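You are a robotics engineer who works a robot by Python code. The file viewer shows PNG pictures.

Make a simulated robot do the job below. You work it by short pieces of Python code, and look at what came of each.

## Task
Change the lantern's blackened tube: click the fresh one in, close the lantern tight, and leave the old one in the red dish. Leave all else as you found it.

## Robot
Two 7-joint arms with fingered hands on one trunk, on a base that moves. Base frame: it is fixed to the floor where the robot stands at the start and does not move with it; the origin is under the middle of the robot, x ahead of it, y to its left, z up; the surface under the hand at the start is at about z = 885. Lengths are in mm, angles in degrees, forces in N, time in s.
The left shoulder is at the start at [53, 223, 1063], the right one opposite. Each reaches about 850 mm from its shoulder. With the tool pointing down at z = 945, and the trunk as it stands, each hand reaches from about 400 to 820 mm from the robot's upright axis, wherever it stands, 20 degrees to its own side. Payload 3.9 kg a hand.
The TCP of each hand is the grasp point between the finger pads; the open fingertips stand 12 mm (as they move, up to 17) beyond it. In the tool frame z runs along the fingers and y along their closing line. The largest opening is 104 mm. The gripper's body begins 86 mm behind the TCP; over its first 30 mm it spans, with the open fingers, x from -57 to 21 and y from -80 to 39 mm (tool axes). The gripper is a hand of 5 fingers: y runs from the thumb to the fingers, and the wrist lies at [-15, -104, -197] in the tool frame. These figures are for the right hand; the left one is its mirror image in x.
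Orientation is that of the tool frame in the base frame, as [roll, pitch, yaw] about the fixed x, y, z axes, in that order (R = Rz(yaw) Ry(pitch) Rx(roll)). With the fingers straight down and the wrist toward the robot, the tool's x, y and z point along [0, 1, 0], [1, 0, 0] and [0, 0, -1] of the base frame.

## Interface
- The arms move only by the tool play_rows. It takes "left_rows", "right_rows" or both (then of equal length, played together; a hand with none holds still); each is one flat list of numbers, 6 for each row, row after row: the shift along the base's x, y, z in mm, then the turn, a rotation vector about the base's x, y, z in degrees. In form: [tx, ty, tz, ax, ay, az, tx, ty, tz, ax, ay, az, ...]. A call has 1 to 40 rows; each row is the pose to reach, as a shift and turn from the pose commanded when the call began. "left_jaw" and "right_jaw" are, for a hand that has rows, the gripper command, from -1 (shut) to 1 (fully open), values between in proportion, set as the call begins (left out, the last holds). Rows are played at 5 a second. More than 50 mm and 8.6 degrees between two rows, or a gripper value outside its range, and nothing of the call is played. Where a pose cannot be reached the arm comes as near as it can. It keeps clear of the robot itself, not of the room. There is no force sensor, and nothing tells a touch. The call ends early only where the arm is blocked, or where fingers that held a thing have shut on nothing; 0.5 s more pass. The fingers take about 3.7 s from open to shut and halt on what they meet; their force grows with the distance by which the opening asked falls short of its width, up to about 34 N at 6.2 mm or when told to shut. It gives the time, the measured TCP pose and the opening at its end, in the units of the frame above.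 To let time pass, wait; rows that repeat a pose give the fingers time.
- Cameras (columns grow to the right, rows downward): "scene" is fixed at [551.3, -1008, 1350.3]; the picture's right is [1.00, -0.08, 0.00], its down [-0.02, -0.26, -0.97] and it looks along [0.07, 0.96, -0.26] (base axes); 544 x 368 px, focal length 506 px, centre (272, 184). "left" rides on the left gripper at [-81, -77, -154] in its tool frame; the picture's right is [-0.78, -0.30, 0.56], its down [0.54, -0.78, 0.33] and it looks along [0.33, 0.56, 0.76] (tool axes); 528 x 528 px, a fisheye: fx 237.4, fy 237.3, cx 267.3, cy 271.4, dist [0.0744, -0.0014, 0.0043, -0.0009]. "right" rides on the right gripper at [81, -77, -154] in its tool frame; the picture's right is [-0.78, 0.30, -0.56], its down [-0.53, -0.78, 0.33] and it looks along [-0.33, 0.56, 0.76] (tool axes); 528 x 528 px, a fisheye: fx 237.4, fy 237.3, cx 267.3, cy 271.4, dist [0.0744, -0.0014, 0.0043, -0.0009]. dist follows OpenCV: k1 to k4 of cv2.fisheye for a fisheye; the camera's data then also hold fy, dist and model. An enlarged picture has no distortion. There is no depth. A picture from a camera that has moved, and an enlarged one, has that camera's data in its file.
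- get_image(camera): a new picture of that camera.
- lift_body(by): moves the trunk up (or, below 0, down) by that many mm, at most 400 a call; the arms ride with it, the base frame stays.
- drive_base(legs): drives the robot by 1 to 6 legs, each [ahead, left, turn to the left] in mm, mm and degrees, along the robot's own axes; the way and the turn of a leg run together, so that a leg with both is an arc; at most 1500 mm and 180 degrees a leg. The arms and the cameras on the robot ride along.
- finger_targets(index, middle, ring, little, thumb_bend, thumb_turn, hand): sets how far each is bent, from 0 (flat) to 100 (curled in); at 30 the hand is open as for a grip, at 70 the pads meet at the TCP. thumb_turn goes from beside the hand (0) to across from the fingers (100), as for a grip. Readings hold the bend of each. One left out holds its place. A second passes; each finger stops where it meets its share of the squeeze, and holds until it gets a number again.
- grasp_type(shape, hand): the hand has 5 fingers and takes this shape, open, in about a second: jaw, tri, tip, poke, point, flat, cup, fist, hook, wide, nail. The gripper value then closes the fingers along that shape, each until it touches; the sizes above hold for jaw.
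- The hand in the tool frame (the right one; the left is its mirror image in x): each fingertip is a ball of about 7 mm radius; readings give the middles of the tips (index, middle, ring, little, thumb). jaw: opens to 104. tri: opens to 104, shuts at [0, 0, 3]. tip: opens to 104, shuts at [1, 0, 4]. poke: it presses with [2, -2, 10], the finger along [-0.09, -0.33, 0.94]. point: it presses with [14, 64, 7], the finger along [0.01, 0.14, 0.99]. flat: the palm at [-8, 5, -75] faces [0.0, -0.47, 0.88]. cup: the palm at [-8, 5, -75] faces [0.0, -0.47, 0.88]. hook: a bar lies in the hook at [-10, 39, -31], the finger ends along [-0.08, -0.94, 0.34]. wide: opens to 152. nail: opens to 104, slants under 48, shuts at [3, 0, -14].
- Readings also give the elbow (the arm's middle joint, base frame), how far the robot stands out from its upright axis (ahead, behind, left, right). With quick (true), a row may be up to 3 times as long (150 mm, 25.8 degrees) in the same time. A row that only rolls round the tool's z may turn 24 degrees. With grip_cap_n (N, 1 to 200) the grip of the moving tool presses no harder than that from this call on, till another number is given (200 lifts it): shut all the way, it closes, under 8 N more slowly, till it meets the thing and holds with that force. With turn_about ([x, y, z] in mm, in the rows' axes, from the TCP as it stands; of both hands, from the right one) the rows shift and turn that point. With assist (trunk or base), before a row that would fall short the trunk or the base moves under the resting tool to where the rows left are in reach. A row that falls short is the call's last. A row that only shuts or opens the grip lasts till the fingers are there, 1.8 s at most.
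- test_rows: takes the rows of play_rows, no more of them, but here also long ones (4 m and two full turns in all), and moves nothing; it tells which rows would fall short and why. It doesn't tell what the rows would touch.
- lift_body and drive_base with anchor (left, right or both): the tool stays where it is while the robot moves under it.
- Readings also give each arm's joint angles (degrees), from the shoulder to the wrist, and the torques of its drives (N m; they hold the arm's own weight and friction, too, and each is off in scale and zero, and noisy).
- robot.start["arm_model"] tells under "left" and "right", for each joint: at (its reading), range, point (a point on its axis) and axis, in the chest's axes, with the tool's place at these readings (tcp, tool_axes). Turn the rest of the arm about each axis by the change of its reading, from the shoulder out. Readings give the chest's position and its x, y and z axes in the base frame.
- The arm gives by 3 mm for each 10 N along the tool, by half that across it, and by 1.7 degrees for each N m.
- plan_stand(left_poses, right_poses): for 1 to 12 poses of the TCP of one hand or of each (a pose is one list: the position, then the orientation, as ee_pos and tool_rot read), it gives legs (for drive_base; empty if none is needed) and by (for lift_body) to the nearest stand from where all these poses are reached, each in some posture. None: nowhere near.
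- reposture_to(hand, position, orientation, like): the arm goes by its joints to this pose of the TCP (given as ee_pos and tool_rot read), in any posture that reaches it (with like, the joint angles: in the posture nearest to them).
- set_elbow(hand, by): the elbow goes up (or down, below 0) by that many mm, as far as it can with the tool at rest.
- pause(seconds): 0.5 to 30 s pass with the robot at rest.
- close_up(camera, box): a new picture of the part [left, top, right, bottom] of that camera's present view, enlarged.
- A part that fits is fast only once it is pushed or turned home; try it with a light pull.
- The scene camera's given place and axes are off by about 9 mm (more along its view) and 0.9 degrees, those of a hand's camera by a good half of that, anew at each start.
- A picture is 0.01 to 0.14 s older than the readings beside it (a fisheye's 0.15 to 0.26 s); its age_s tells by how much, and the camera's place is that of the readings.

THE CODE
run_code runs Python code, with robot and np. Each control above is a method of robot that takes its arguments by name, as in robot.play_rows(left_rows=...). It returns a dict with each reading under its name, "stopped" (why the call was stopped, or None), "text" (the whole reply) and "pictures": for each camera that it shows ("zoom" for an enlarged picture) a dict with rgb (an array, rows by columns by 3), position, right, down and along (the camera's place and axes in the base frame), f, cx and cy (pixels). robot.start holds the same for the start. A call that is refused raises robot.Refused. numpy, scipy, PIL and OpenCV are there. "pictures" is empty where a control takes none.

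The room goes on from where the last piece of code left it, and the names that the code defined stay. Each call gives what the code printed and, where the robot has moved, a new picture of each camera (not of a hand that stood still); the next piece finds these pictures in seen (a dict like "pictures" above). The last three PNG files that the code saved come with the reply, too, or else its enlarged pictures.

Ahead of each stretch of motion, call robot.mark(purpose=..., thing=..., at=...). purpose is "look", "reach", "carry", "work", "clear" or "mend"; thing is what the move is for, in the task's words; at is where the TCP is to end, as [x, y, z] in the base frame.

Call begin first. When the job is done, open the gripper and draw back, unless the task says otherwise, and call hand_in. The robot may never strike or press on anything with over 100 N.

Request:
begin()

```text
The code runs in /workdir/runs/start0.
time: 0.0
left_ee_pos: [360.5, 362.6, 1129.4]
left_tool_rot: [-179.9, 0.2, 90.0]
left_width: 103.9
left_shape: jaw
left_bend: [30.0, 30.0, 30.0, 30.0, 30.0, 97.0]
left_fingertips: [[-6.1, 59.0, 2.6], [10.7, 59.2, 3.4], [27.5, 60.2, 0.3], [42.9, 56.7, -18.9], [0.4, -58.6, 2.1]]
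left_joint angles: [103.9, 73.4, -35.3, 116.5, 92.8, -115.3, 39.5]
left_joint torques: [7.61, -1.03, 3.56, -1.68, -0.43, 0.69, -0.03]
left_elbow: [156.1, 534.0, 1090.1]
right_ee_pos: [434.6, 40.4, 1092.3]
right_tool_rot: [-180.0, 0.1, 90.0]
right_width: 103.5
right_shape: jaw
right_bend: [30.0, 30.0, 30.0, 30.0, 30.0, 97.0]
right_fingertips: [[5.1, 58.0, 3.5], [-10.8, 58.8, 3.5], [-28.0, 58.5, -0.5], [-42.8, 56.5, -19.0], [-0.1, -59.0, 1.9]]
right_joint angles: [120.3, 10.0, -70.2, 100.5, -102.5, 109.0, -94.3]
right_joint torques: [9.95, 1.7, 7.12, -1.9, -0.59, 0.02, -0.03]
right_elbow: [354.9, -257.5, 1190.7]
trunk travel left (down, up): [-186.0, 205.0]
robot x, y, heading: [-0.3, 1.6, -0.0]
stands out: [511.0, 420.0, 611.0, 320.0]
chest position: [15.4, 1.0, 1067.1]
chest axes: [[0.9885, -0.0003, -0.1515], [0.0, 1.0, -0.0019], [0.1515, 0.0019, 0.9885]]
at 0 s; pictures: scene, right, left
```

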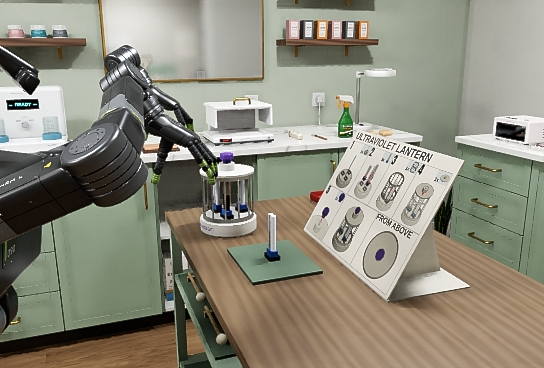

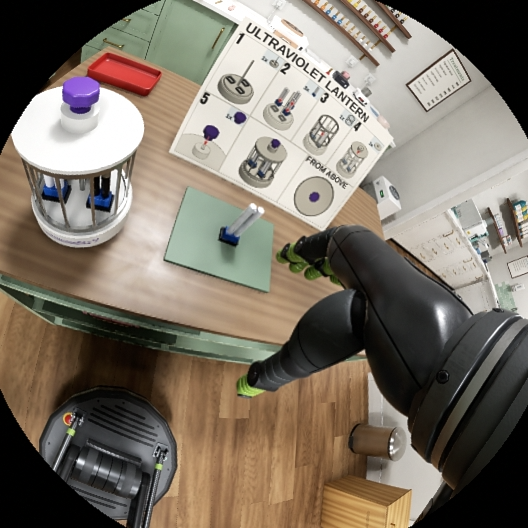

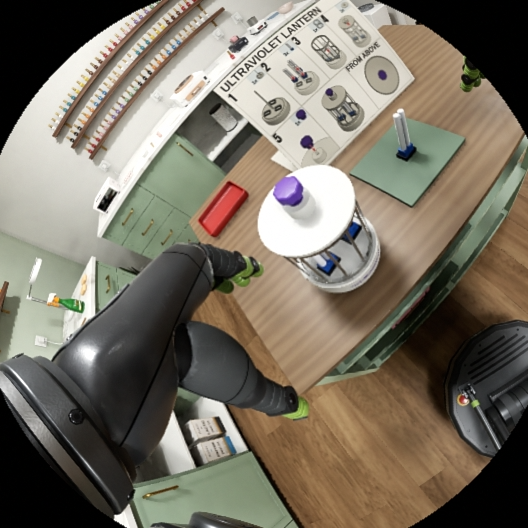

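```python
from PIL import Image
import cv2
print(robot.start.keys())
for k,v in robot.start['pictures'].items():
    print(k,{a:(b if a!='rgb' else b.shape) for a,b in v.items()})
def save(p,name): Image.fromarray(p['rgb'].astype(np.uint8)).save(name)
r=robot.close_up(camera='right',box=[165,10,400,245]); z1=r['pictures']['zoom']; print({a:(b if a!='rgb' else b.shape) for a,b in z1.items()}); save(z1,'a.png')
r=robot.close_up(camera='right',box=[0,70,185,255]); z2=r['pictures']['zoom']; save(z2,'b.png')
r=robot.close_up(camera='scene',box=[180,140,290,250]); z3=r['pictures']['zoom']; save(z3,'c.png')
print(robot.start['arm_model'])
```

```text
dict_keys(['stopped', 'text', 'time', 'left_ee_pos', 'left_tool_rot', 'left_width', 'left_shape', 'left_bend', 'left_fingertips', 'left_joint angles', 'left_joint torques', 'left_elbow', 'right_ee_pos', 'right_tool_rot', 'right_width', 'right_shape', 'right_bend', 'right_fingertips', 'right_joint angles', 'right_joint torques', 'right_elbow', 'trunk travel left (down, up)', 'robot x, y, heading', 'stands out', 'chest position', 'chest axes', 'pictures', 'arm_model'])
scene {'position': array([  551.3, -1008. ,  1350.3]), 'right': array([ 0.997 , -0.0772,  0.    ]), 'down': array([-0.0199, -0.257 , -0.9662]), 'along': array([ 0.0746,  0.9633, -0.2578]), 'f': 505.5, 'cx': 272.0, 'cy': 184.0, 'age_s': 0.102, 'rgb': (368, 544, 3)}
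right {'position': array([ 358.3,  122.3, 1246.7]), 'right': array([ 0.2969, -0.7746,  0.5584]), 'down': array([-0.7767, -0.536 , -0.3306]), 'along': array([ 0.5555, -0.3355, -0.7609]), 'f': 237.4, 'cx': 267.3, 'cy': 271.4, 'fy': 237.3, 'dist': array([ 0.0744, -0.0014,  0.0043, -0.0009]), 'model': 'fisheye', 'age_s': 0.164, 'rgb': (528, 528, 3)}
left {'position': array([ 284.2,  282.3, 1281.6]), 'right': array([-0.2975, -0.7764, -0.5557]), 'down': array([-0.7775,  0.5348, -0.331 ]), 'along': array([ 0.5541,  0.3336, -0.7627]), 'f': 237.4, 'cx': 267.3, 'cy': 271.4, 'fy': 237.3, 'dist': array([ 0.0744, -0.0014,  0.0043, -0.0009]), 'model': 'fisheye', 'age_s': 0.235, 'rgb': (528, 528, 3)}
{'position': array([ 358.3,  122.3, 1246.7]), 'right': array([ 0.2969, -0.7746,  0.5584]), 'down': array([-0.7767, -0.536 , -0.3306]), 'along': array([ 0.5555, -0.3355, -0.7609]), 'f': 186.4, 'cx': 128.2, 'cy': 399.4, 'age_s': 0.164, 'rgb': (528, 528, 3)}
{'left': {'at': [103.88, 73.38, -35.28, 116.53, 92.83, -115.34, 39.51], 'range': [[-66.0, 170.0], [-23.0, 147.0], [-147.0, 147.0], [2.0, 144.0], [-164.0, 164.0], [-115.0, 115.0], [-172.0, 172.0]], 'point': [[38.6, 151.5, 0.8], [38.6, 221.0, 0.9], [65.8, 315.2, 7.9], [136.2, 531.5, 42.6], [161.7, 491.3, 129.2], [198.9, 372.6, 292.9], [238.2, 372.8, 254.5]], 'axis': [[0.0003, -1.0, -0.0019], [-0.241, -0.0019, 0.9705], [-0.2773, -0.9582, -0.0708], [0.8985, -0.2326, -0.3724], [-0.1806, 0.5773, -0.7963], [-0.444, -0.7703, -0.4577], [-0.7158, -0.0023, 0.6983]], 'slides': [False, False, False, False, False, False, False], 'tcp': [332.0, 358.2, 113.7], 'tool_axes': [[-0.0003, 1.0, 0.0029], [0.9885, -0.0001, 0.1515], [0.1515, 0.0029, -0.9885]]}, 'right': {'at': [120.28, 10.02, -70.16, 100.48, -102.5, 109.02, -94.29], 'range': [[-66.0, 170.0], [-23.0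, 147.0], [-147.0, 147.0], [2.0, 144.0], [-164.0, 164.0], [-115.0, 115.0], [-172.0, 172.0]], 'point': [[38.7, -155.6, 0.2], [38.7, -225.1, 0.0], [122.2, -242.3, 48.9], [316.5, -263.9, 170.5], [315.2, -172.8, 208.8], [277.3, 20.9, 266.5], [316.6, 21.0, 228.1]], 'axis': [[0.0003, -1.0, -0.0019], [0.5053, 0.0018, -0.863], [0.8498, -0.1748, 0.4972], [-0.5262, -0.3359, 0.7812], [-0.1846, 0.9419, 0.2807], [-0.6966, 0.0761, -0.7134], [0.7156, 0.0024, -0.6985]], 'slides': [False, False, False, False, False, False, False], 'tcp': [410.3, 36.5, 87.4], 'tool_axes': [[-0.0008, 1.0, 0.0027], [0.9885, 0.0003, 0.1512], [0.1512, 0.0028, -0.9885]]}}
at 0 s; pictures: a.png, b.png, c.png
```

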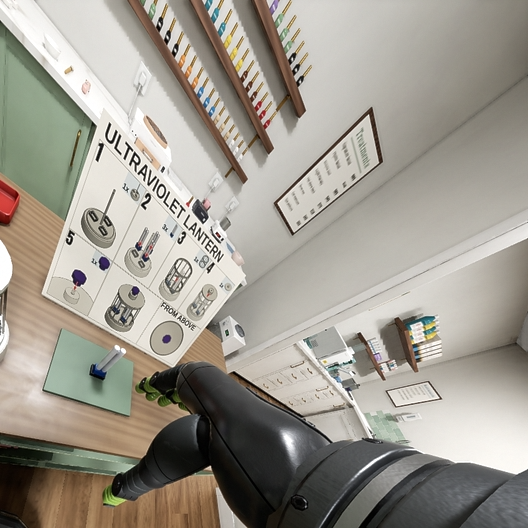

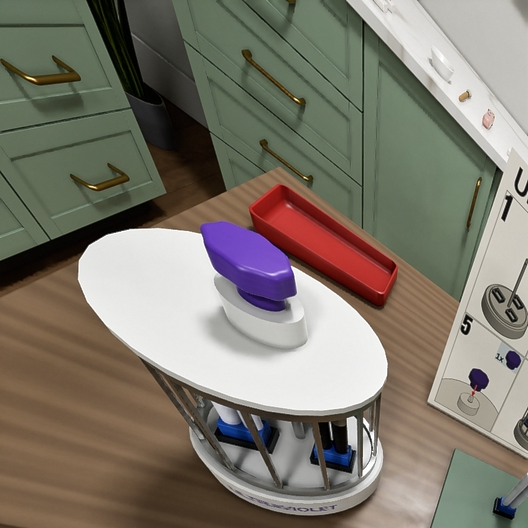

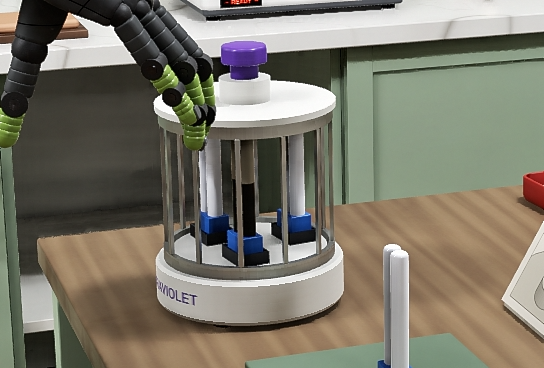

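```python
def ray(p,u,v):
    if p.get('model')=='fisheye':
        x=(u-p['cx'])/p['f']; y=(v-p['cy'])/p.get('fy',p['f'])
        td=np.hypot(x,y); k=p['dist']; t=td
        for i in range(30):
            t=t-(t*(1+k[0]*t**2+k[1]*t**4+k[2]*t**6+k[3]*t**8)-td)/(1+3*k[0]*t**2+5*k[1]*t**4+7*k[2]*t**6+9*k[3]*t**8)
        s=np.sin(t)/max(td,1e-9)
        d=x*s*p['right']+y*s*p['down']+np.cos(t)*p['along']
    else:
        d=(u-p['cx'])/p['f']*p['right']+(v-p['cy'])/p['f']*p['down']+p['along']
    return d/np.linalg.norm(d)
def proj(p,P):
    P=np.asarray(P,float)
    M=np.array([p['right'],p['down'],p['along']]).T
    c=(P-p['position'])@np.linalg.inv(M).T
    x,y,z=c[...,0],c[...,1],c[...,2]
    if p.get('model')=='fisheye':
        r=np.hypot(x,y); t=np.arctan2(r,z); k=p['dist']
        td=t*(1+k[0]*t**2+k[1]*t**4+k[2]*t**6+k[3]*t**8)
        return np.stack([p['cx']+p['f']*td*x/np.maximum(r,1e-9),p['cy']+p.get('fy',p['f'])*td*y/np.maximum(r,1e-9)],-1)
    return np.stack([p['cx']+p['f']*x/z,p['cy']+p['f']*y/z],-1)
def onz(p,u,v,z):
    d=ray(p,u,v); return p['position']+d*(z-p['position'][2])/d[2]
def tri(*obs):
    A=np.zeros((3,3));b=np.zeros(3)
    for p,u,v in obs:
        d=ray(p,u,v);M=np.eye(3)-np.outer(d,d);A+=M;b+=M@p['position']
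    X=np.linalg.solve(A,b)
    res=[np.linalg.norm(np.cross(ray(p,u,v),X-p['position'])) for p,u,v in obs]
    return X.round(1),np.round(res,1)
def virt(p,target,half,N=800,up=(0,0,1)):
    # virtual upright pinhole aimed at target, half= half-width in mm at the target
    a=np.array(target,float)-p['position'];D=np.linalg.norm(a);a/=D
    r=np.cross(a,up);r/=np.linalg.norm(r);d=np.cross(a,r)
    f=N/2*D/half
    return dict(position=p['position'].copy(),right=r,down=d,along=a,f=f,cx=N/2,cy=N/2,N=N)
def render(q,p):
    N=q['N'];uu,vv=np.meshgrid(np.arange(N),np.arange(N))
    D=((uu-q['cx'])/q['f'])[...,None]*q['right']+((vv-q['cy'])/q['f'])[...,None]*q['down']+q['along']
    m=proj(p,p['position']+D*100).astype(np.float32)
    return cv2.remap(p['rgb'].astype(np.uint8),m[...,0],m[...,1],cv2.INTER_CUBIC)
def look(cam,target,half,N=800,up=(0,0,1),name=None):
    p=robot.get_image(camera=cam)['pictures'][cam]
    q=virt(p,target,half,N,up)
    cs=np.array([proj(p,p['position']+100*ray(q,u,v)) for u in (0,N/2,N) for v in (0,N/2,N)])
    c=proj(p,target)
    h=np.abs(cs-c).max()
    if cam!='scene': h*=0.8
    H,W=p['rgb'].shape[:2]
    box=[max(0,c[0]-h),max(0,c[1]-h),min(W,c[0]+h),min(H,c[1]+h)]
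    z=robot.close_up(camera=cam,box=[int(round(b)) for b in box])['pictures']['zoom']
    im=render(q,z); base=render(q,p)
    mask=(render(q,{**z,'rgb':np.full_like(z['rgb'],255)})<250).any(-1)
    im[mask]=base[mask]
    q['rgb']=im;q['z']=z
    if name: save(q,name)
    return q
S=robot.start['pictures']
print(tri((S['right'],81,92),(S['left'],288,189),(S['scene'],227,154)))
print(tri((S['right'],314,197),(S['left'],382,75),(S['scene'],380,255)))
print(tri((S['right'],284,113),(S['left'],304,78),(S['scene'],367,184)))
print(tri((S['right'],230,238),(S['left'],406,154),(S['scene'],272,258)))
c=tri((S['right'],284,113),(S['left'],304,78),(S['scene'],367,184))[0]
q=look('right',c+[-10,-20,-20],220,N=1000,name='a.png')
q=look('right',c+[0,30,0],90,N=900,name='b.png')
q=look('right',c+[-0,-130,0],90,N=900,name='c.png')
```

```text
(array([ 530.1,  305.4, 1079.1]), array([1.7, 7. , 5.6]))
(array([846.5, -59.6, 938.9]), array([4.2, 6.2, 2.1]))
(array([ 863.8,  125.7, 1041.3]), array([3.3, 4.4, 1.1]))
(array([631.1,  63.3, 884.7]), array([5.3, 9.5, 4.6]))
at 0 s; pictures: a.png, b.png, c.png
```

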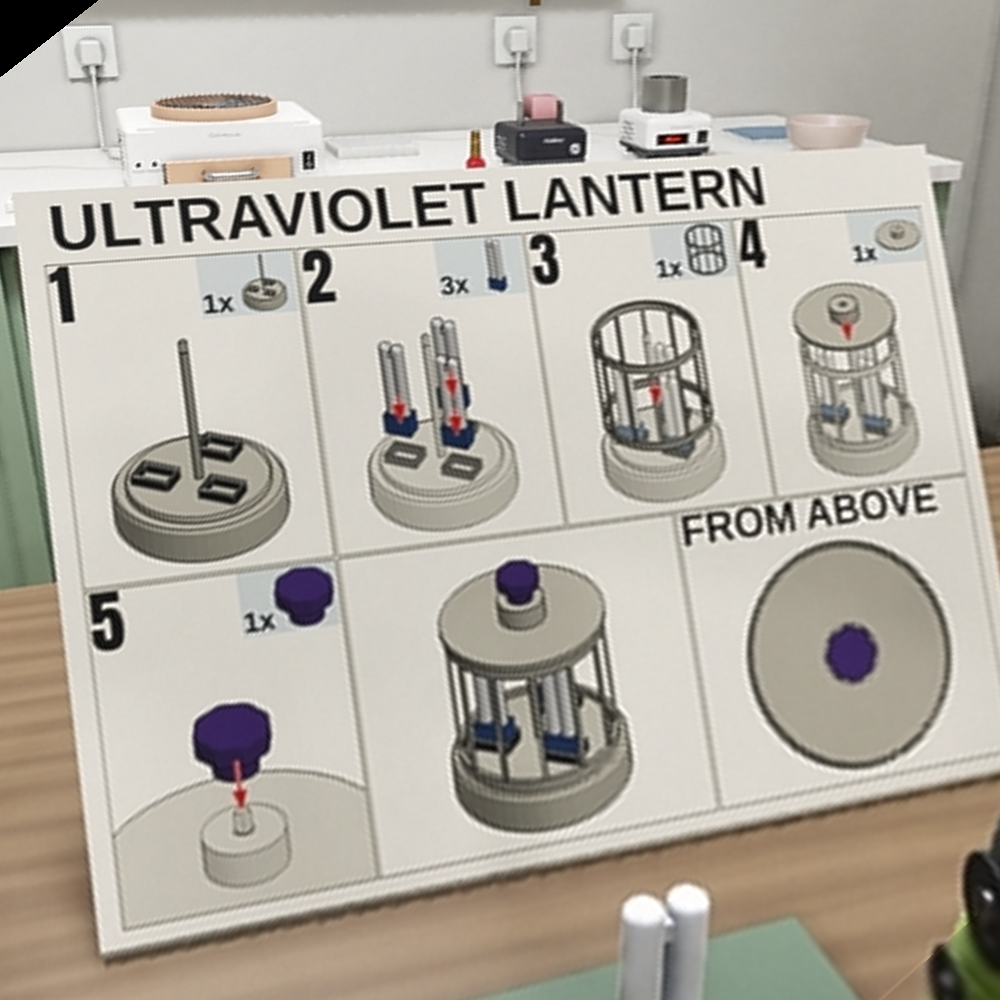

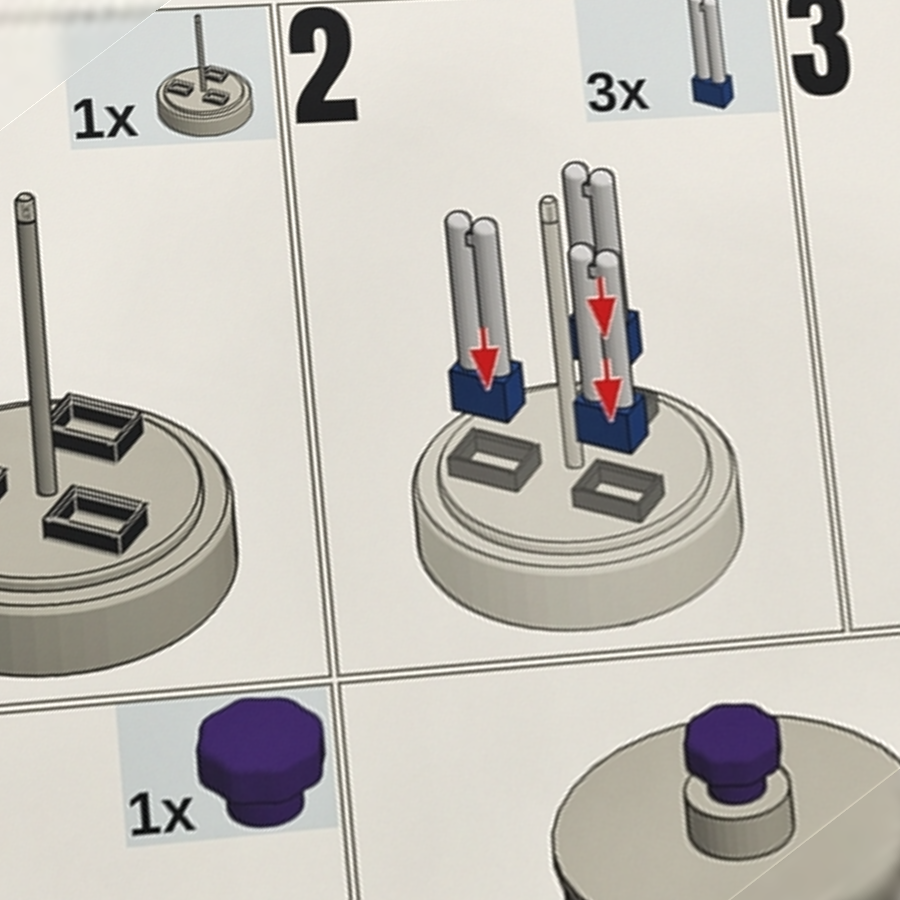

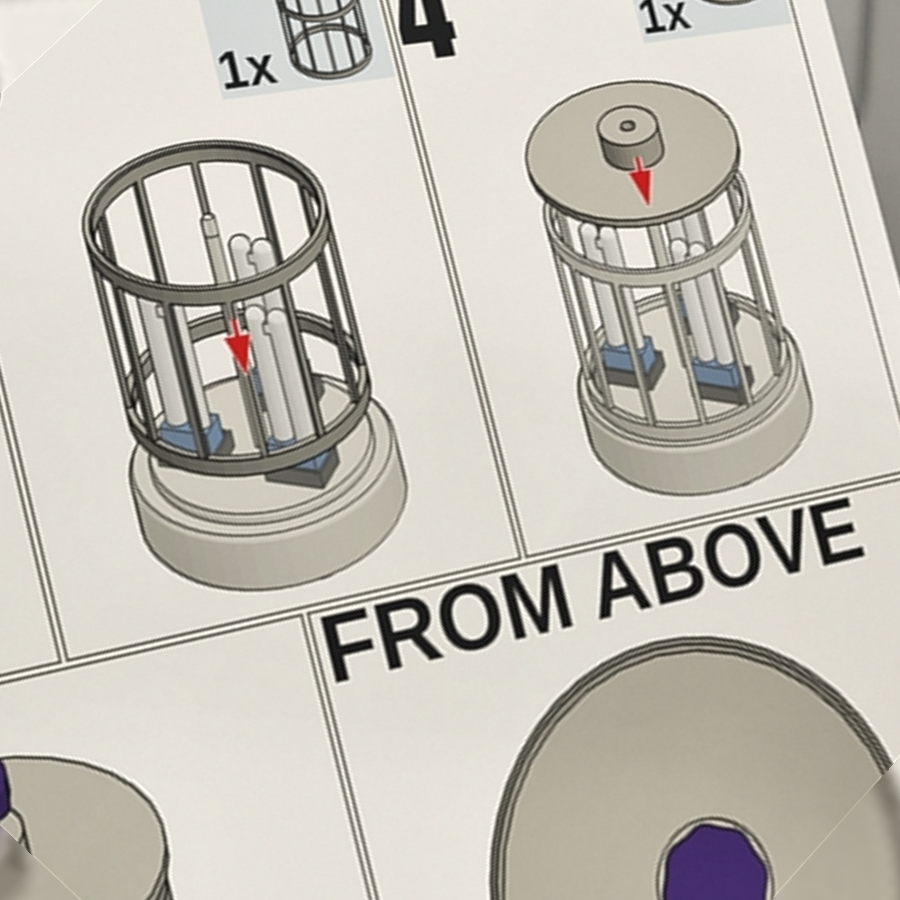

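```python
L0=[530,305,985]
qR=look('right',L0,135,N=1000,name='a.png')
qL=look('left',L0,135,N=1000,name='b.png')
qS=look('scene',L0,135,N=1000,name='c.png')
```

```text
at 0 s; pictures: a.png, b.png, c.png
```

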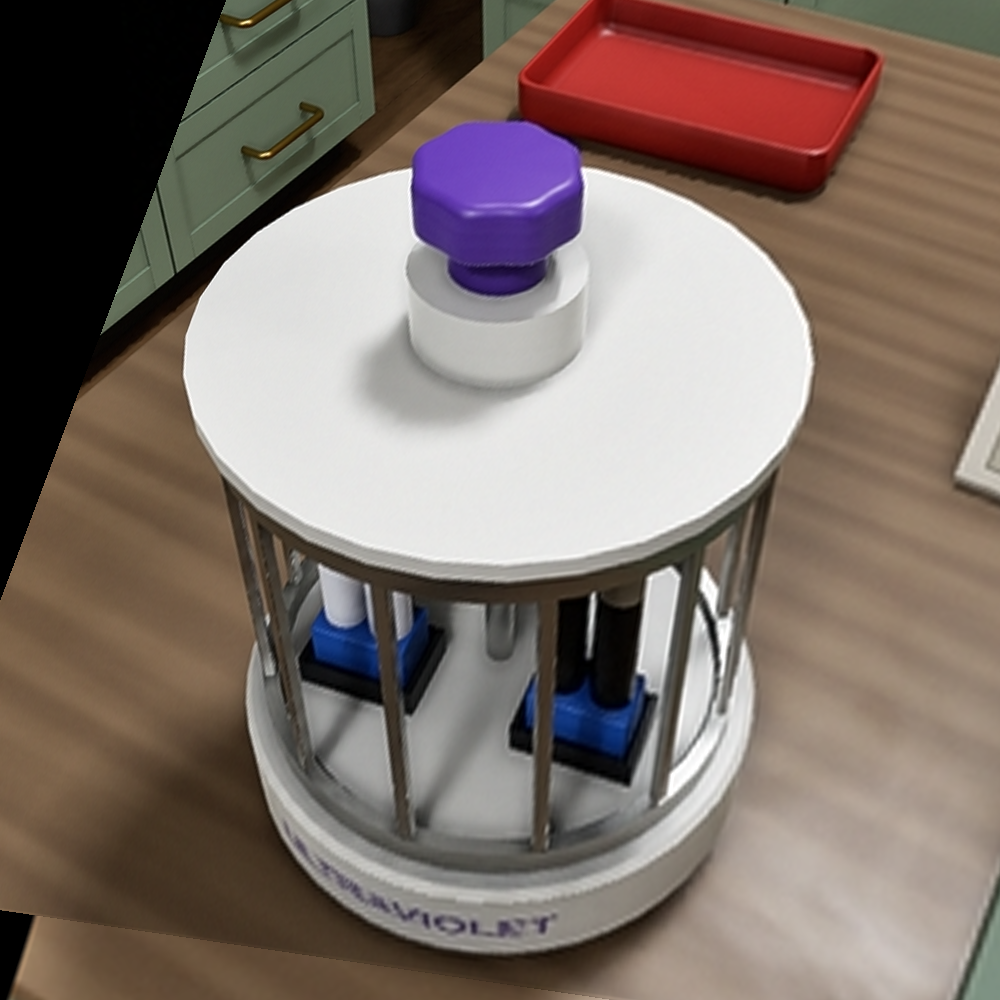

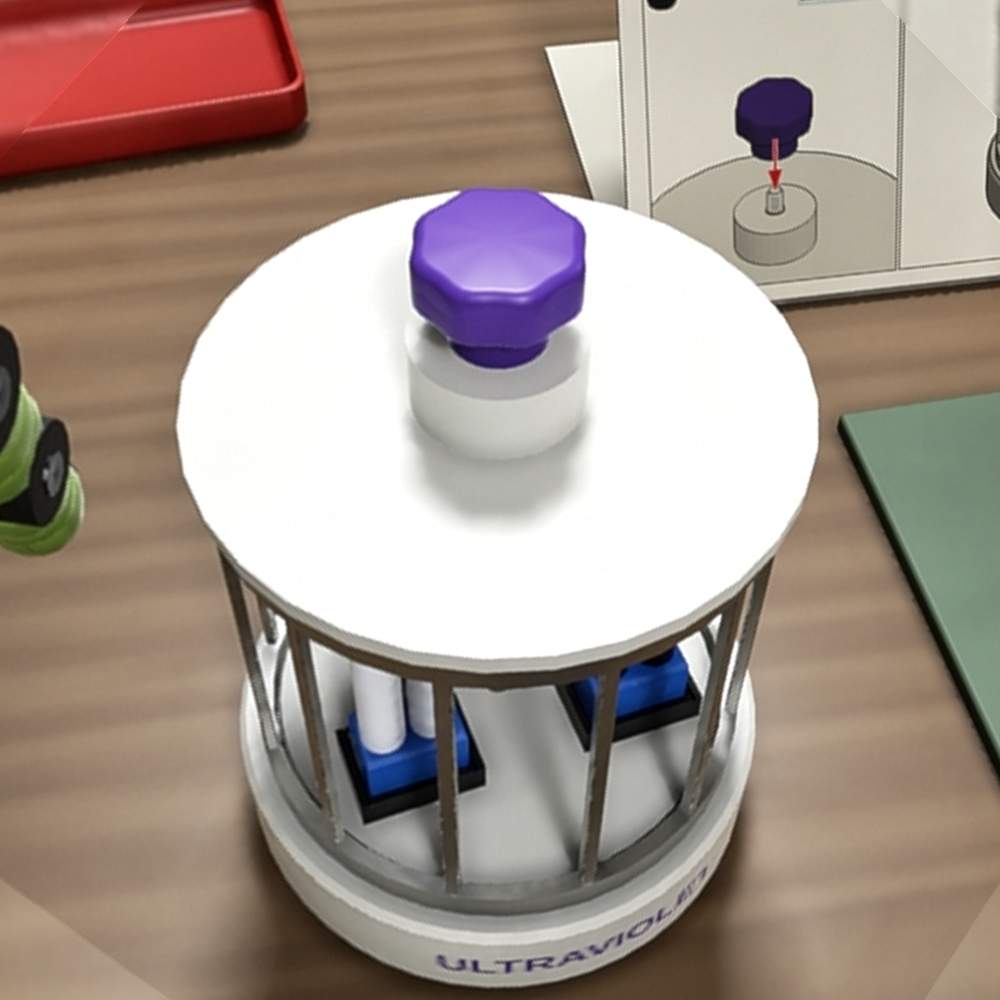

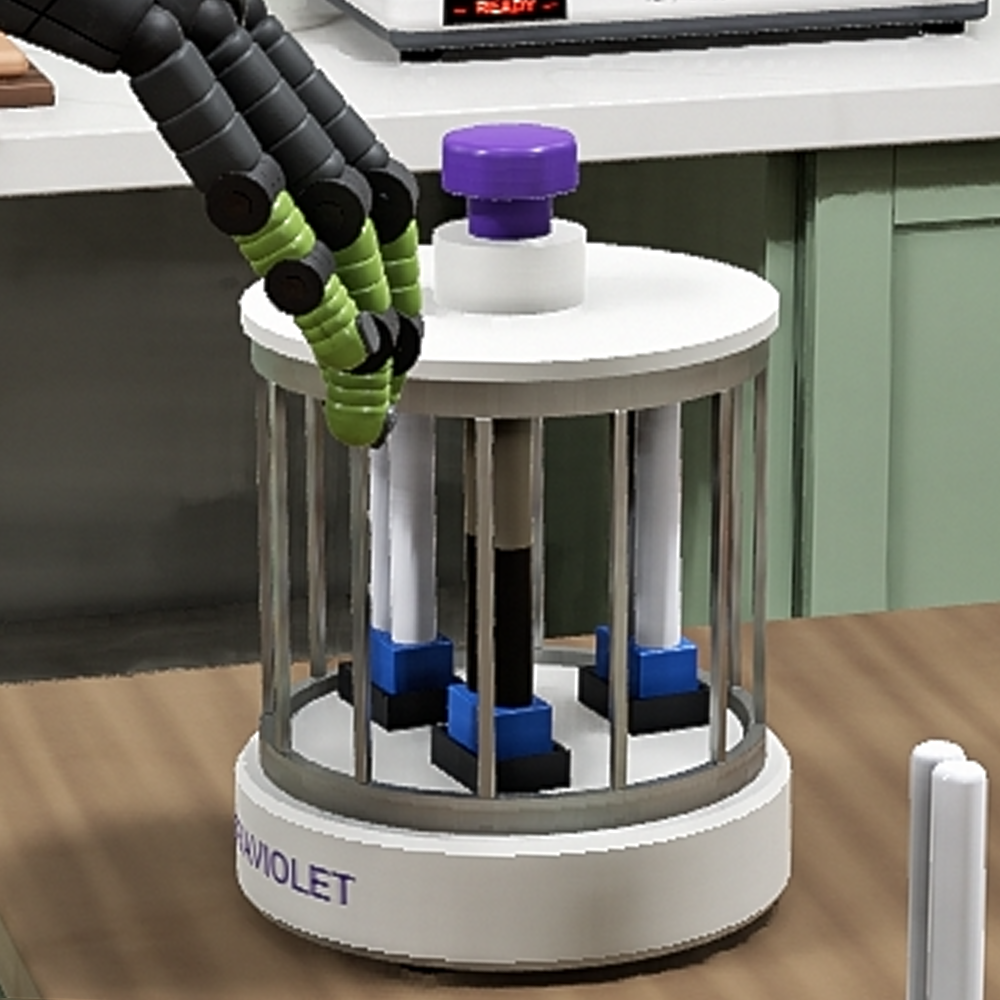

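```python
T0=[631,63,935]
tR=look('right',T0,85,N=700)
tL=look('left',T0,85,N=700)
tS=look('scene',T0,85,N=700)
Image.fromarray(np.hstack([tR['rgb'],tL['rgb'],tS['rgb']])).save('a.png')
def topdown(p,z,x0=300,x1=1100,y0=-300,y1=700,s=1.0,grid=100):
    xs=np.arange(x1,x0,-1/s);ys=np.arange(y1,y0,-1/s)
    Y,X=np.meshgrid(ys,xs)
    m=proj(p,np.stack([X,Y,np.full_like(X,z)],-1)).astype(np.float32)
    im=cv2.remap(p['rgb'].astype(np.uint8),m[...,0],m[...,1],cv2.INTER_CUBIC).copy()
    if grid:
        for x in range(int(np.ceil(x0/grid)*grid),int(x1)+1,grid):
            v=int(round((x1-x)*s));cv2.line(im,(0,v),(im.shape[1],v),(0,255,255),1);cv2.putText(im,str(x),(2,v-2),0,0.45,(255,255,0),1)
        for y in range(int(np.ceil(y0/grid)*grid),int(y1)+1,grid):
            u=int(round((y1-y)*s));cv2.line(im,(u,0),(u,im.shape[0]),(0,255,255),1);cv2.putText(im,str(y),(u+2,12),0,0.45,(255,255,0),1)
    return im
Image.fromarray(np.hstack([topdown(S['right'],885),topdown(S['left'],885)])).save('b.png')
Image.fromarray(topdown(S['scene'],885)).save('c.png')
```

```text
at 0 s; pictures: b.png, c.png
```

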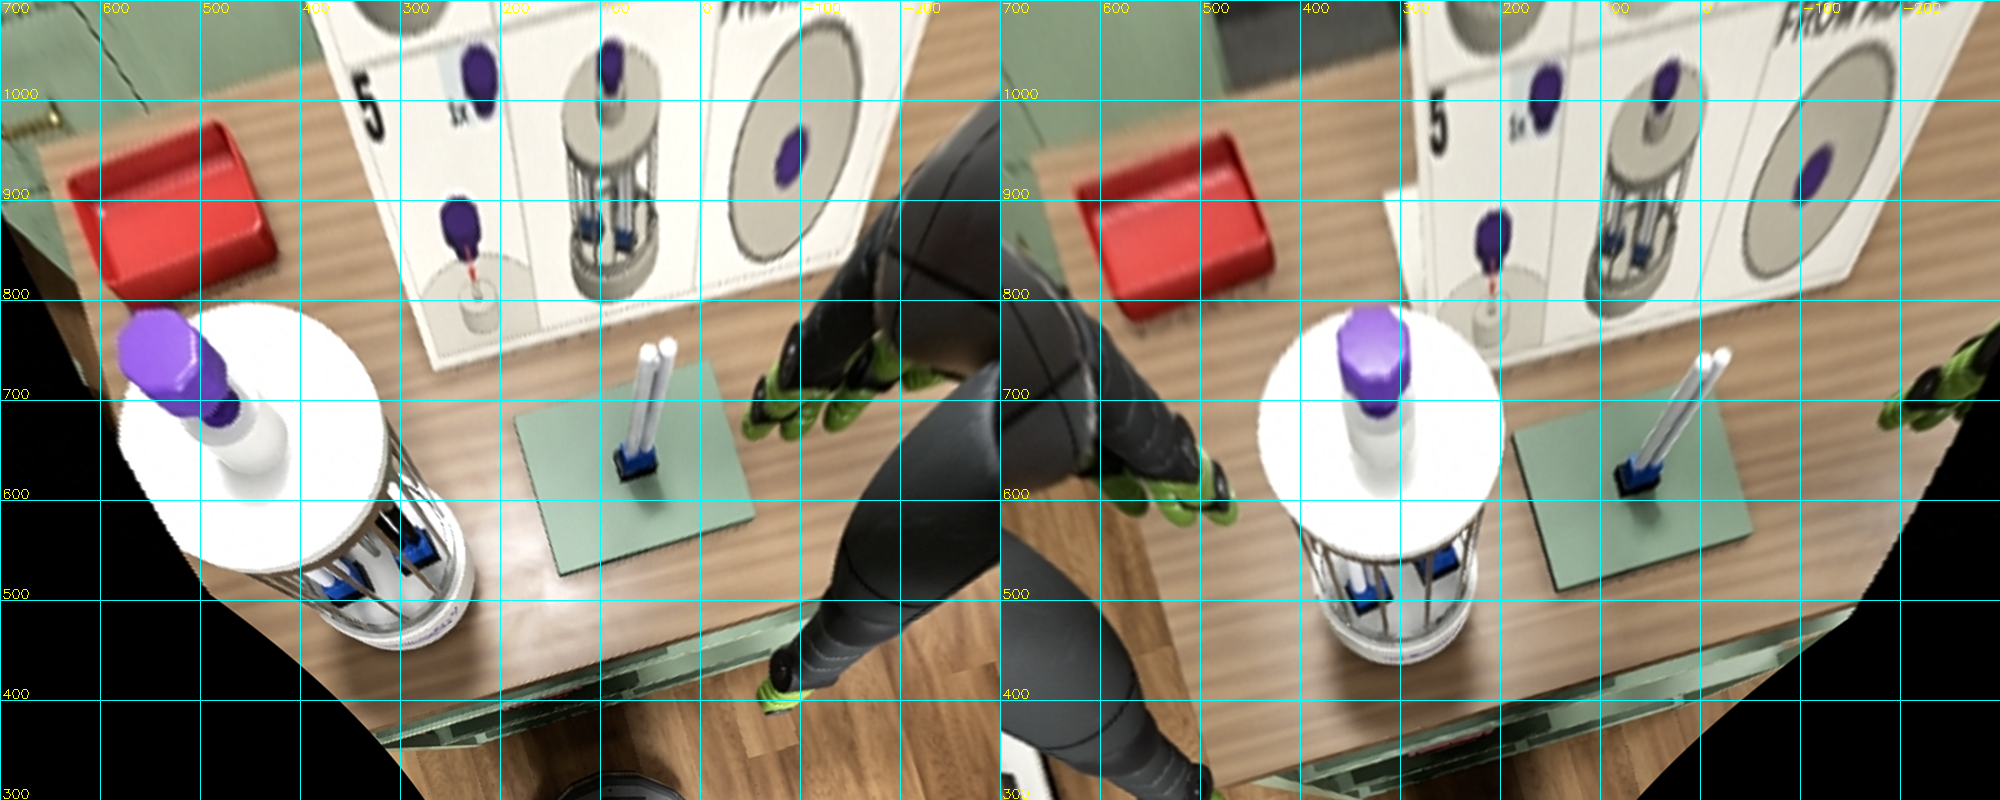

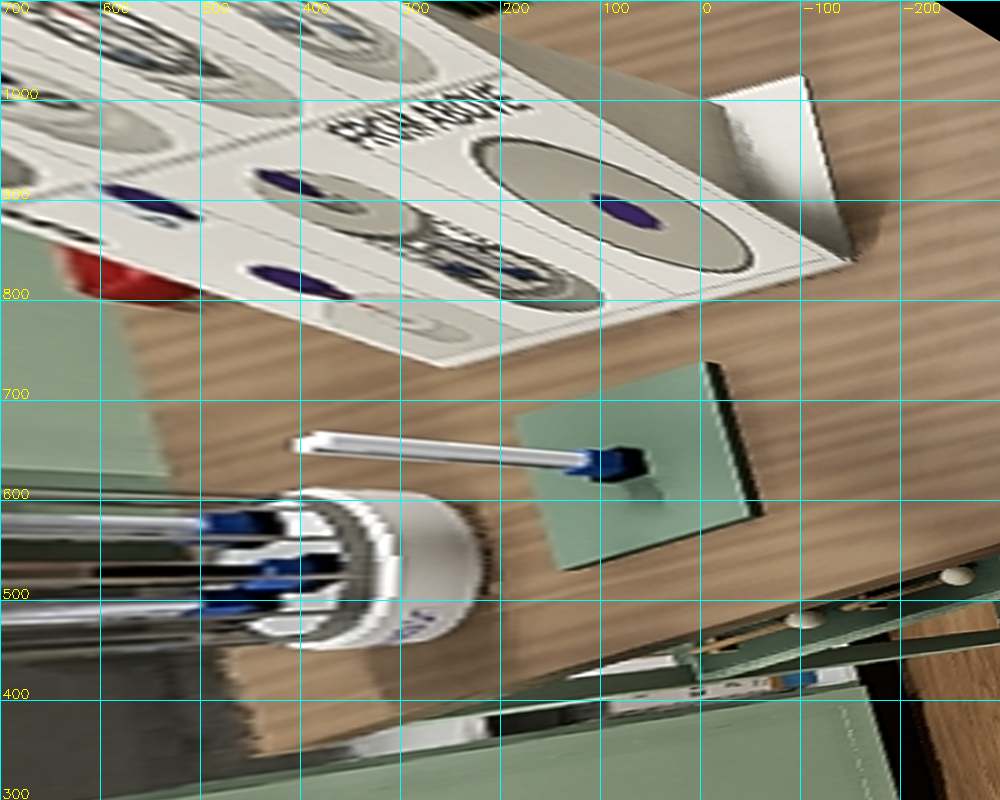

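View /workdir/runs/start0/a.png

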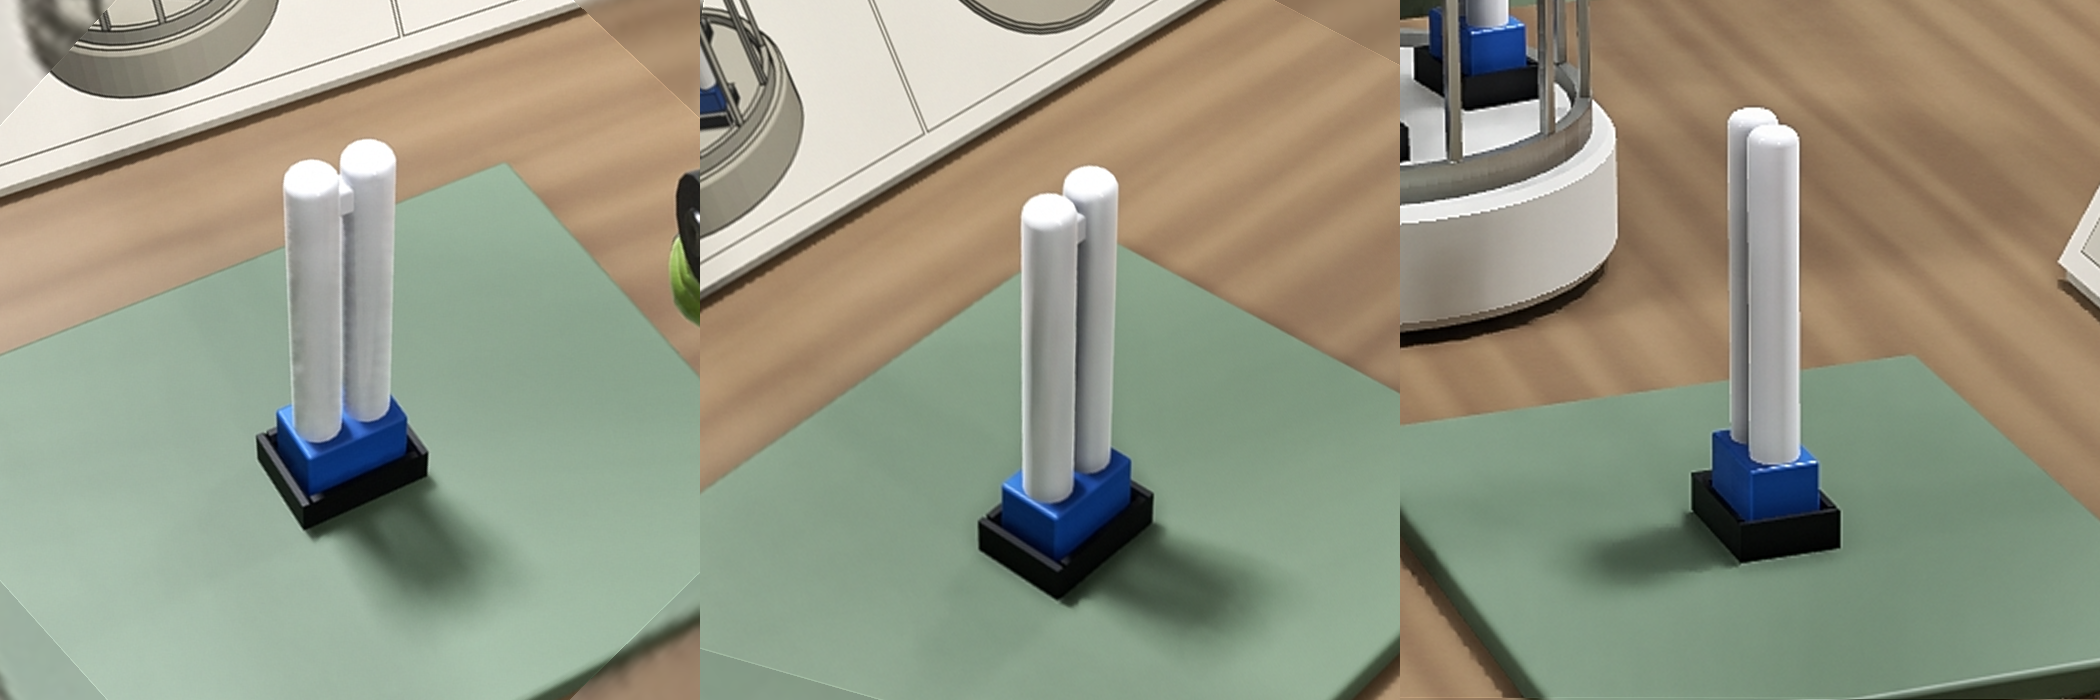

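```python
from scipy.spatial.transform import Rotation as Rot
from scipy.optimize import least_squares
np.set_printoptions(suppress=True,precision=2,linewidth=160)
AM=robot.start['arm_model']
def Rm(rpy): return Rot.from_euler('xyz',rpy,degrees=True).as_matrix()
def rpy(R): return Rot.from_matrix(R).as_euler('xyz',degrees=True)
def RV(v): return Rot.from_rotvec(np.radians(np.asarray(v,float))).as_matrix()
def rv(R): return np.degrees(Rot.from_matrix(R).as_rotvec())
def fk(h,q,full=False):
    m=AM[h];R=np.eye(3);t=np.zeros(3);pts=[];axs=[]
    for i in range(7):
        a=np.array(m['axis'][i]);a=a/np.linalg.norm(a);p=np.array(m['point'][i])
        pts.append(R@p+t);axs.append(R@a)
        Ri=RV(a*(q[i]-m['at'][i]));t=R@(p-Ri@p)+t;R=R@Ri
    P=R@np.array(m['tcp'])+t;T=R@np.array(m['tool_axes']).T
    return (P,T,np.array(pts),np.array(axs)) if full else (P,T)
def chest(st): return np.array(st['chest position']),np.array(st['chest axes']).T
def ik(h,P,R,q0,ch,it=60,mid=0.02):
    c,C=ch;Pc=C.T@(np.array(P)-c);Rc=C.T@R
    rg=np.array(AM[h]['range']);q=np.clip(np.array(q0,float),rg[:,0]+1,rg[:,1]-1)
    def f(q):
        p,T=fk(h,q)
        u=(2*q-rg.sum(1))/(rg[:,1]-rg[:,0])
        return np.r_[p-Pc,3*rv(T@Rc.T),0.004*(q-q0),0.8*u**5]
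    s=least_squares(f,q,bounds=(rg[:,0],rg[:,1]),max_nfev=it)
    return s.x,np.linalg.norm(s.fun[:6])
st=robot.start
for h in('left','right'):
    p,T,pts,axs=fk(h,st[h+'_joint angles'],True);c,C=chest(st);print(h,C@p+c,(pts@C.T+c).round(0).tolist())
# rough sizes
print('knob top',tri((qR,497,165),(qL,498,243),(qS,511,136)))
print('rod foot',tri((qR,501,650),(qL,498,683)))
print('tube tops',tri((tR,311,178),(tL,349,210),(tS,352,116)),tri((tR,368,157),(tL,390,182),(tS,374,132)))
print('holder corner',tri((tR,305,529),(tL,357,599)),tri((tR,427,474),(tL,453,515),(tS,341,562)))
for zt in (0,200):
  c,C=chest(st);ch=(c+[0,0,zt],C)
  for h in ('left','right'):
    for sgn in (-1,1):
      q=np.array(st[h+'_joint angles']);out=[]
      for yaw in range(90,90+sgn*200,sgn*15):
        q,e=ik(h,[528,305,1075],Rm([180,0,yaw]),q,ch);out.append((yaw,round(e,1)))
        if e>3:break
      print(zt,h,out[-2:],q)
```

```text
left [ 360.97  359.47 1128.67] [[54.0, 152.0, 1062.0], [54.0, 222.0, 1062.0], [82.0, 316.0, 1064.0], [156.0, 533.0, 1088.0], [195.0, 493.0, 1169.0], [256.0, 374.0, 1326.0], [289.0, 374.0, 1282.0]]
right [ 434.12   37.67 1091.12] [[54.0, -155.0, 1062.0], [54.0, -224.0, 1062.0], [144.0, -241.0, 1097.0], [354.0, -263.0, 1188.0], [359.0, -171.0, 1226.0], [330.0, 23.0, 1288.0], [363.0, 23.0, 1244.0]]
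knob top (array([ 530.4,  306.8, 1082.8]), array([4.2, 7.1, 3.1]))
rod foot (array([527. , 306.1, 910.7]), array([6.7, 6.7]))
tube tops (array([629. ,  70.2, 989.6]), array([4.1, 8.2, 4.1])) (array([633. ,  56.6, 989.8]), array([4. , 8.3, 4.3]))
holder corner (array([613.3,  76.5, 878.7]), array([6.5, 6.5])) (array([623.2,  42.6, 884.6]), array([3.6, 8.8, 5.1]))
0 left [(-30, np.float64(0.0)), (-45, np.float64(12.4))] [ 137.13   27.7  -142.55   43.99  164.   -115.   -124.34]
0 left [(210, np.float64(0.0)), (225, np.float64(11.5))] [ 144.77   16.76 -147.     61.    127.77 -115.    149.32]
0 right [(90, np.float64(54.0))] [ 126.94  -23.    -90.     51.12  -99.73   73.9  -103.09]
0 right [(90, np.float64(54.0))] [ 126.94  -23.    -90.     51.12  -99.73   73.9  -103.09]
200 left [(-90, np.float64(0.0)), (-105, np.float64(0.0))] [ 113.76   27.87 -121.96   56.91  120.11 -114.22 -172.  ]
200 left [(240, np.float64(0.0)), (255, np.float64(17.6))] [ 118.92   18.44 -147.     48.91  138.79 -109.93  172.  ]
200 right [(90, np.float64(45.2))] [  98.59  -23.    -90.     58.26 -127.83   73.35  -94.84]
200 right [(90, np.float64(45.2))] [  98.59  -23.    -90.     58.26 -127.83   73.35  -94.84]
at 0 s; pictures: none, as the robot has not moved
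```

```python
import time, os
print(os.cpu_count())
ST=dict(robot.start)
VIEWS=[]
def snap(cam,n=4,extra=()):
    t=time.time()
    p=robot.get_image(camera=cam)['pictures'][cam]
    H,W=p['rgb'].shape[:2];tiles=[]
    if n:
      m=0 if cam=='scene' else 24
      for i in range(n):
        for j in range(n):
            if cam!='scene' and i in(0,n-1) and j in(0,n-1): continue
            b=[m+(W-2*m)*j/n,m+(H-2*m)*i/n,m+(W-2*m)*(j+1)/n,m+(H-2*m)*(i+1)/n]
            try: tiles.append(robot.close_up(camera=cam,box=[int(x) for x in b])['pictures']['zoom'])
            except Exception as e: print(b,e)
    v=dict(cam=cam,p=p,tiles=tiles+list(extra),id=len(VIEWS))
    if cam!='scene': v['tcp']=np.array(ST[cam+'_ee_pos']);v['R']=Rm(ST[cam+'_tool_rot']);v['tips']=np.array(ST[cam+'_fingertips'])
    VIEWS.append(v);print('view',v['id'],cam,round(time.time()-t,1),[round(z['f']) for z in tiles])
    return v
def rendv(q,v):
    N=q['N'];uu,vv=np.meshgrid(np.arange(N),np.arange(N))
    D=((uu-q['cx'])/q['f'])[...,None]*q['right']+((vv-q['cy'])/q['f'])[...,None]*q['down']+q['along']
    return sample(v,D)
def sample(v,D):
    D=D/np.linalg.norm(D,axis=-1,keepdims=True)
    p=v['p'];m=proj(p,p['position']+D*100).astype(np.float32)
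    im=cv2.remap(p['rgb'].astype(np.uint8),m[...,0]-.5,m[...,1]-.5,cv2.INTER_CUBIC);best=np.full(D.shape[:2],p['f']*1.1)
    for z in v['tiles']:
        cz=D@z['along'];m=proj(z,z['position']+D*100).astype(np.float32);H,W=z['rgb'].shape[:2]
        res=z['f']/np.maximum(cz,.05)**1.3
        ok=(cz>0.05)&(m[...,0]>2)&(m[...,0]<W-2)&(m[...,1]>2)&(m[...,1]<H-2)&(res>best)
        if ok.any():
            t=cv2.remap(z['rgb'].astype(np.uint8),m[...,0]-.5,m[...,1]-.5,cv2.INTER_CUBIC);im[ok]=t[ok];best[ok]=res[ok]
    return im
v0=snap('scene',4,[qS['z'],tS['z']]);v1=snap('right',5,[qR['z'],tR['z']]);v2=snap('left',5,[qL['z'],tL['z']])
r=robot.get_image(camera='left');print(r.keys(),r['text'])
ims=[]
for v in (v1,v2):
    q=virt(v['p'],v['tcp'],85,800);im=rendv(q,v)
    for t in v['tips']:
        P=v['tcp']+v['R']@t;u=proj(q,P);cv2.circle(im,tuple(int(round(x)) for x in u),int(7*q['f']/np.linalg.norm(P-q['position'])),(255,0,0),1)
    ims.append(im)
Image.fromarray(np.hstack(ims)).save('a.png')
print([onz(S['right'],u,v,250) for u,v in [(108,386),(150,398),(177,450),(42,440),(70,393)]])
```

```text
2
view 0 scene 5.4 [2022, 2022, 2022, 2022, 2022, 2022, 2022, 2022, 2022, 2022, 2022, 2022, 2022, 2022, 2022, 2022]
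view 1 right 14.4 [529, 677, 542, 539, 930, 1083, 945, 566, 693, 1094, 1273, 1116, 723, 568, 969, 1132, 994, 596, 592, 745, 605]
view 2 left 12.8 [529, 677, 542, 539, 930, 1083, 945, 566, 693, 1094, 1273, 1116, 723, 568, 969, 1132, 994, 596, 592, 745, 605]
dict_keys(['stopped', 'text', 'taken', 'pictures']) taken
[array([255.79, 110.23, 250.  ]), array([283.72, -50.56, 250.  ]), array([ 130.73, -229.81,  250.  ]), array([-33.4 , 238.92, 250.  ]), array([167.64, 220.6 , 250.  ])]
at 0 s; pictures: a.png
```

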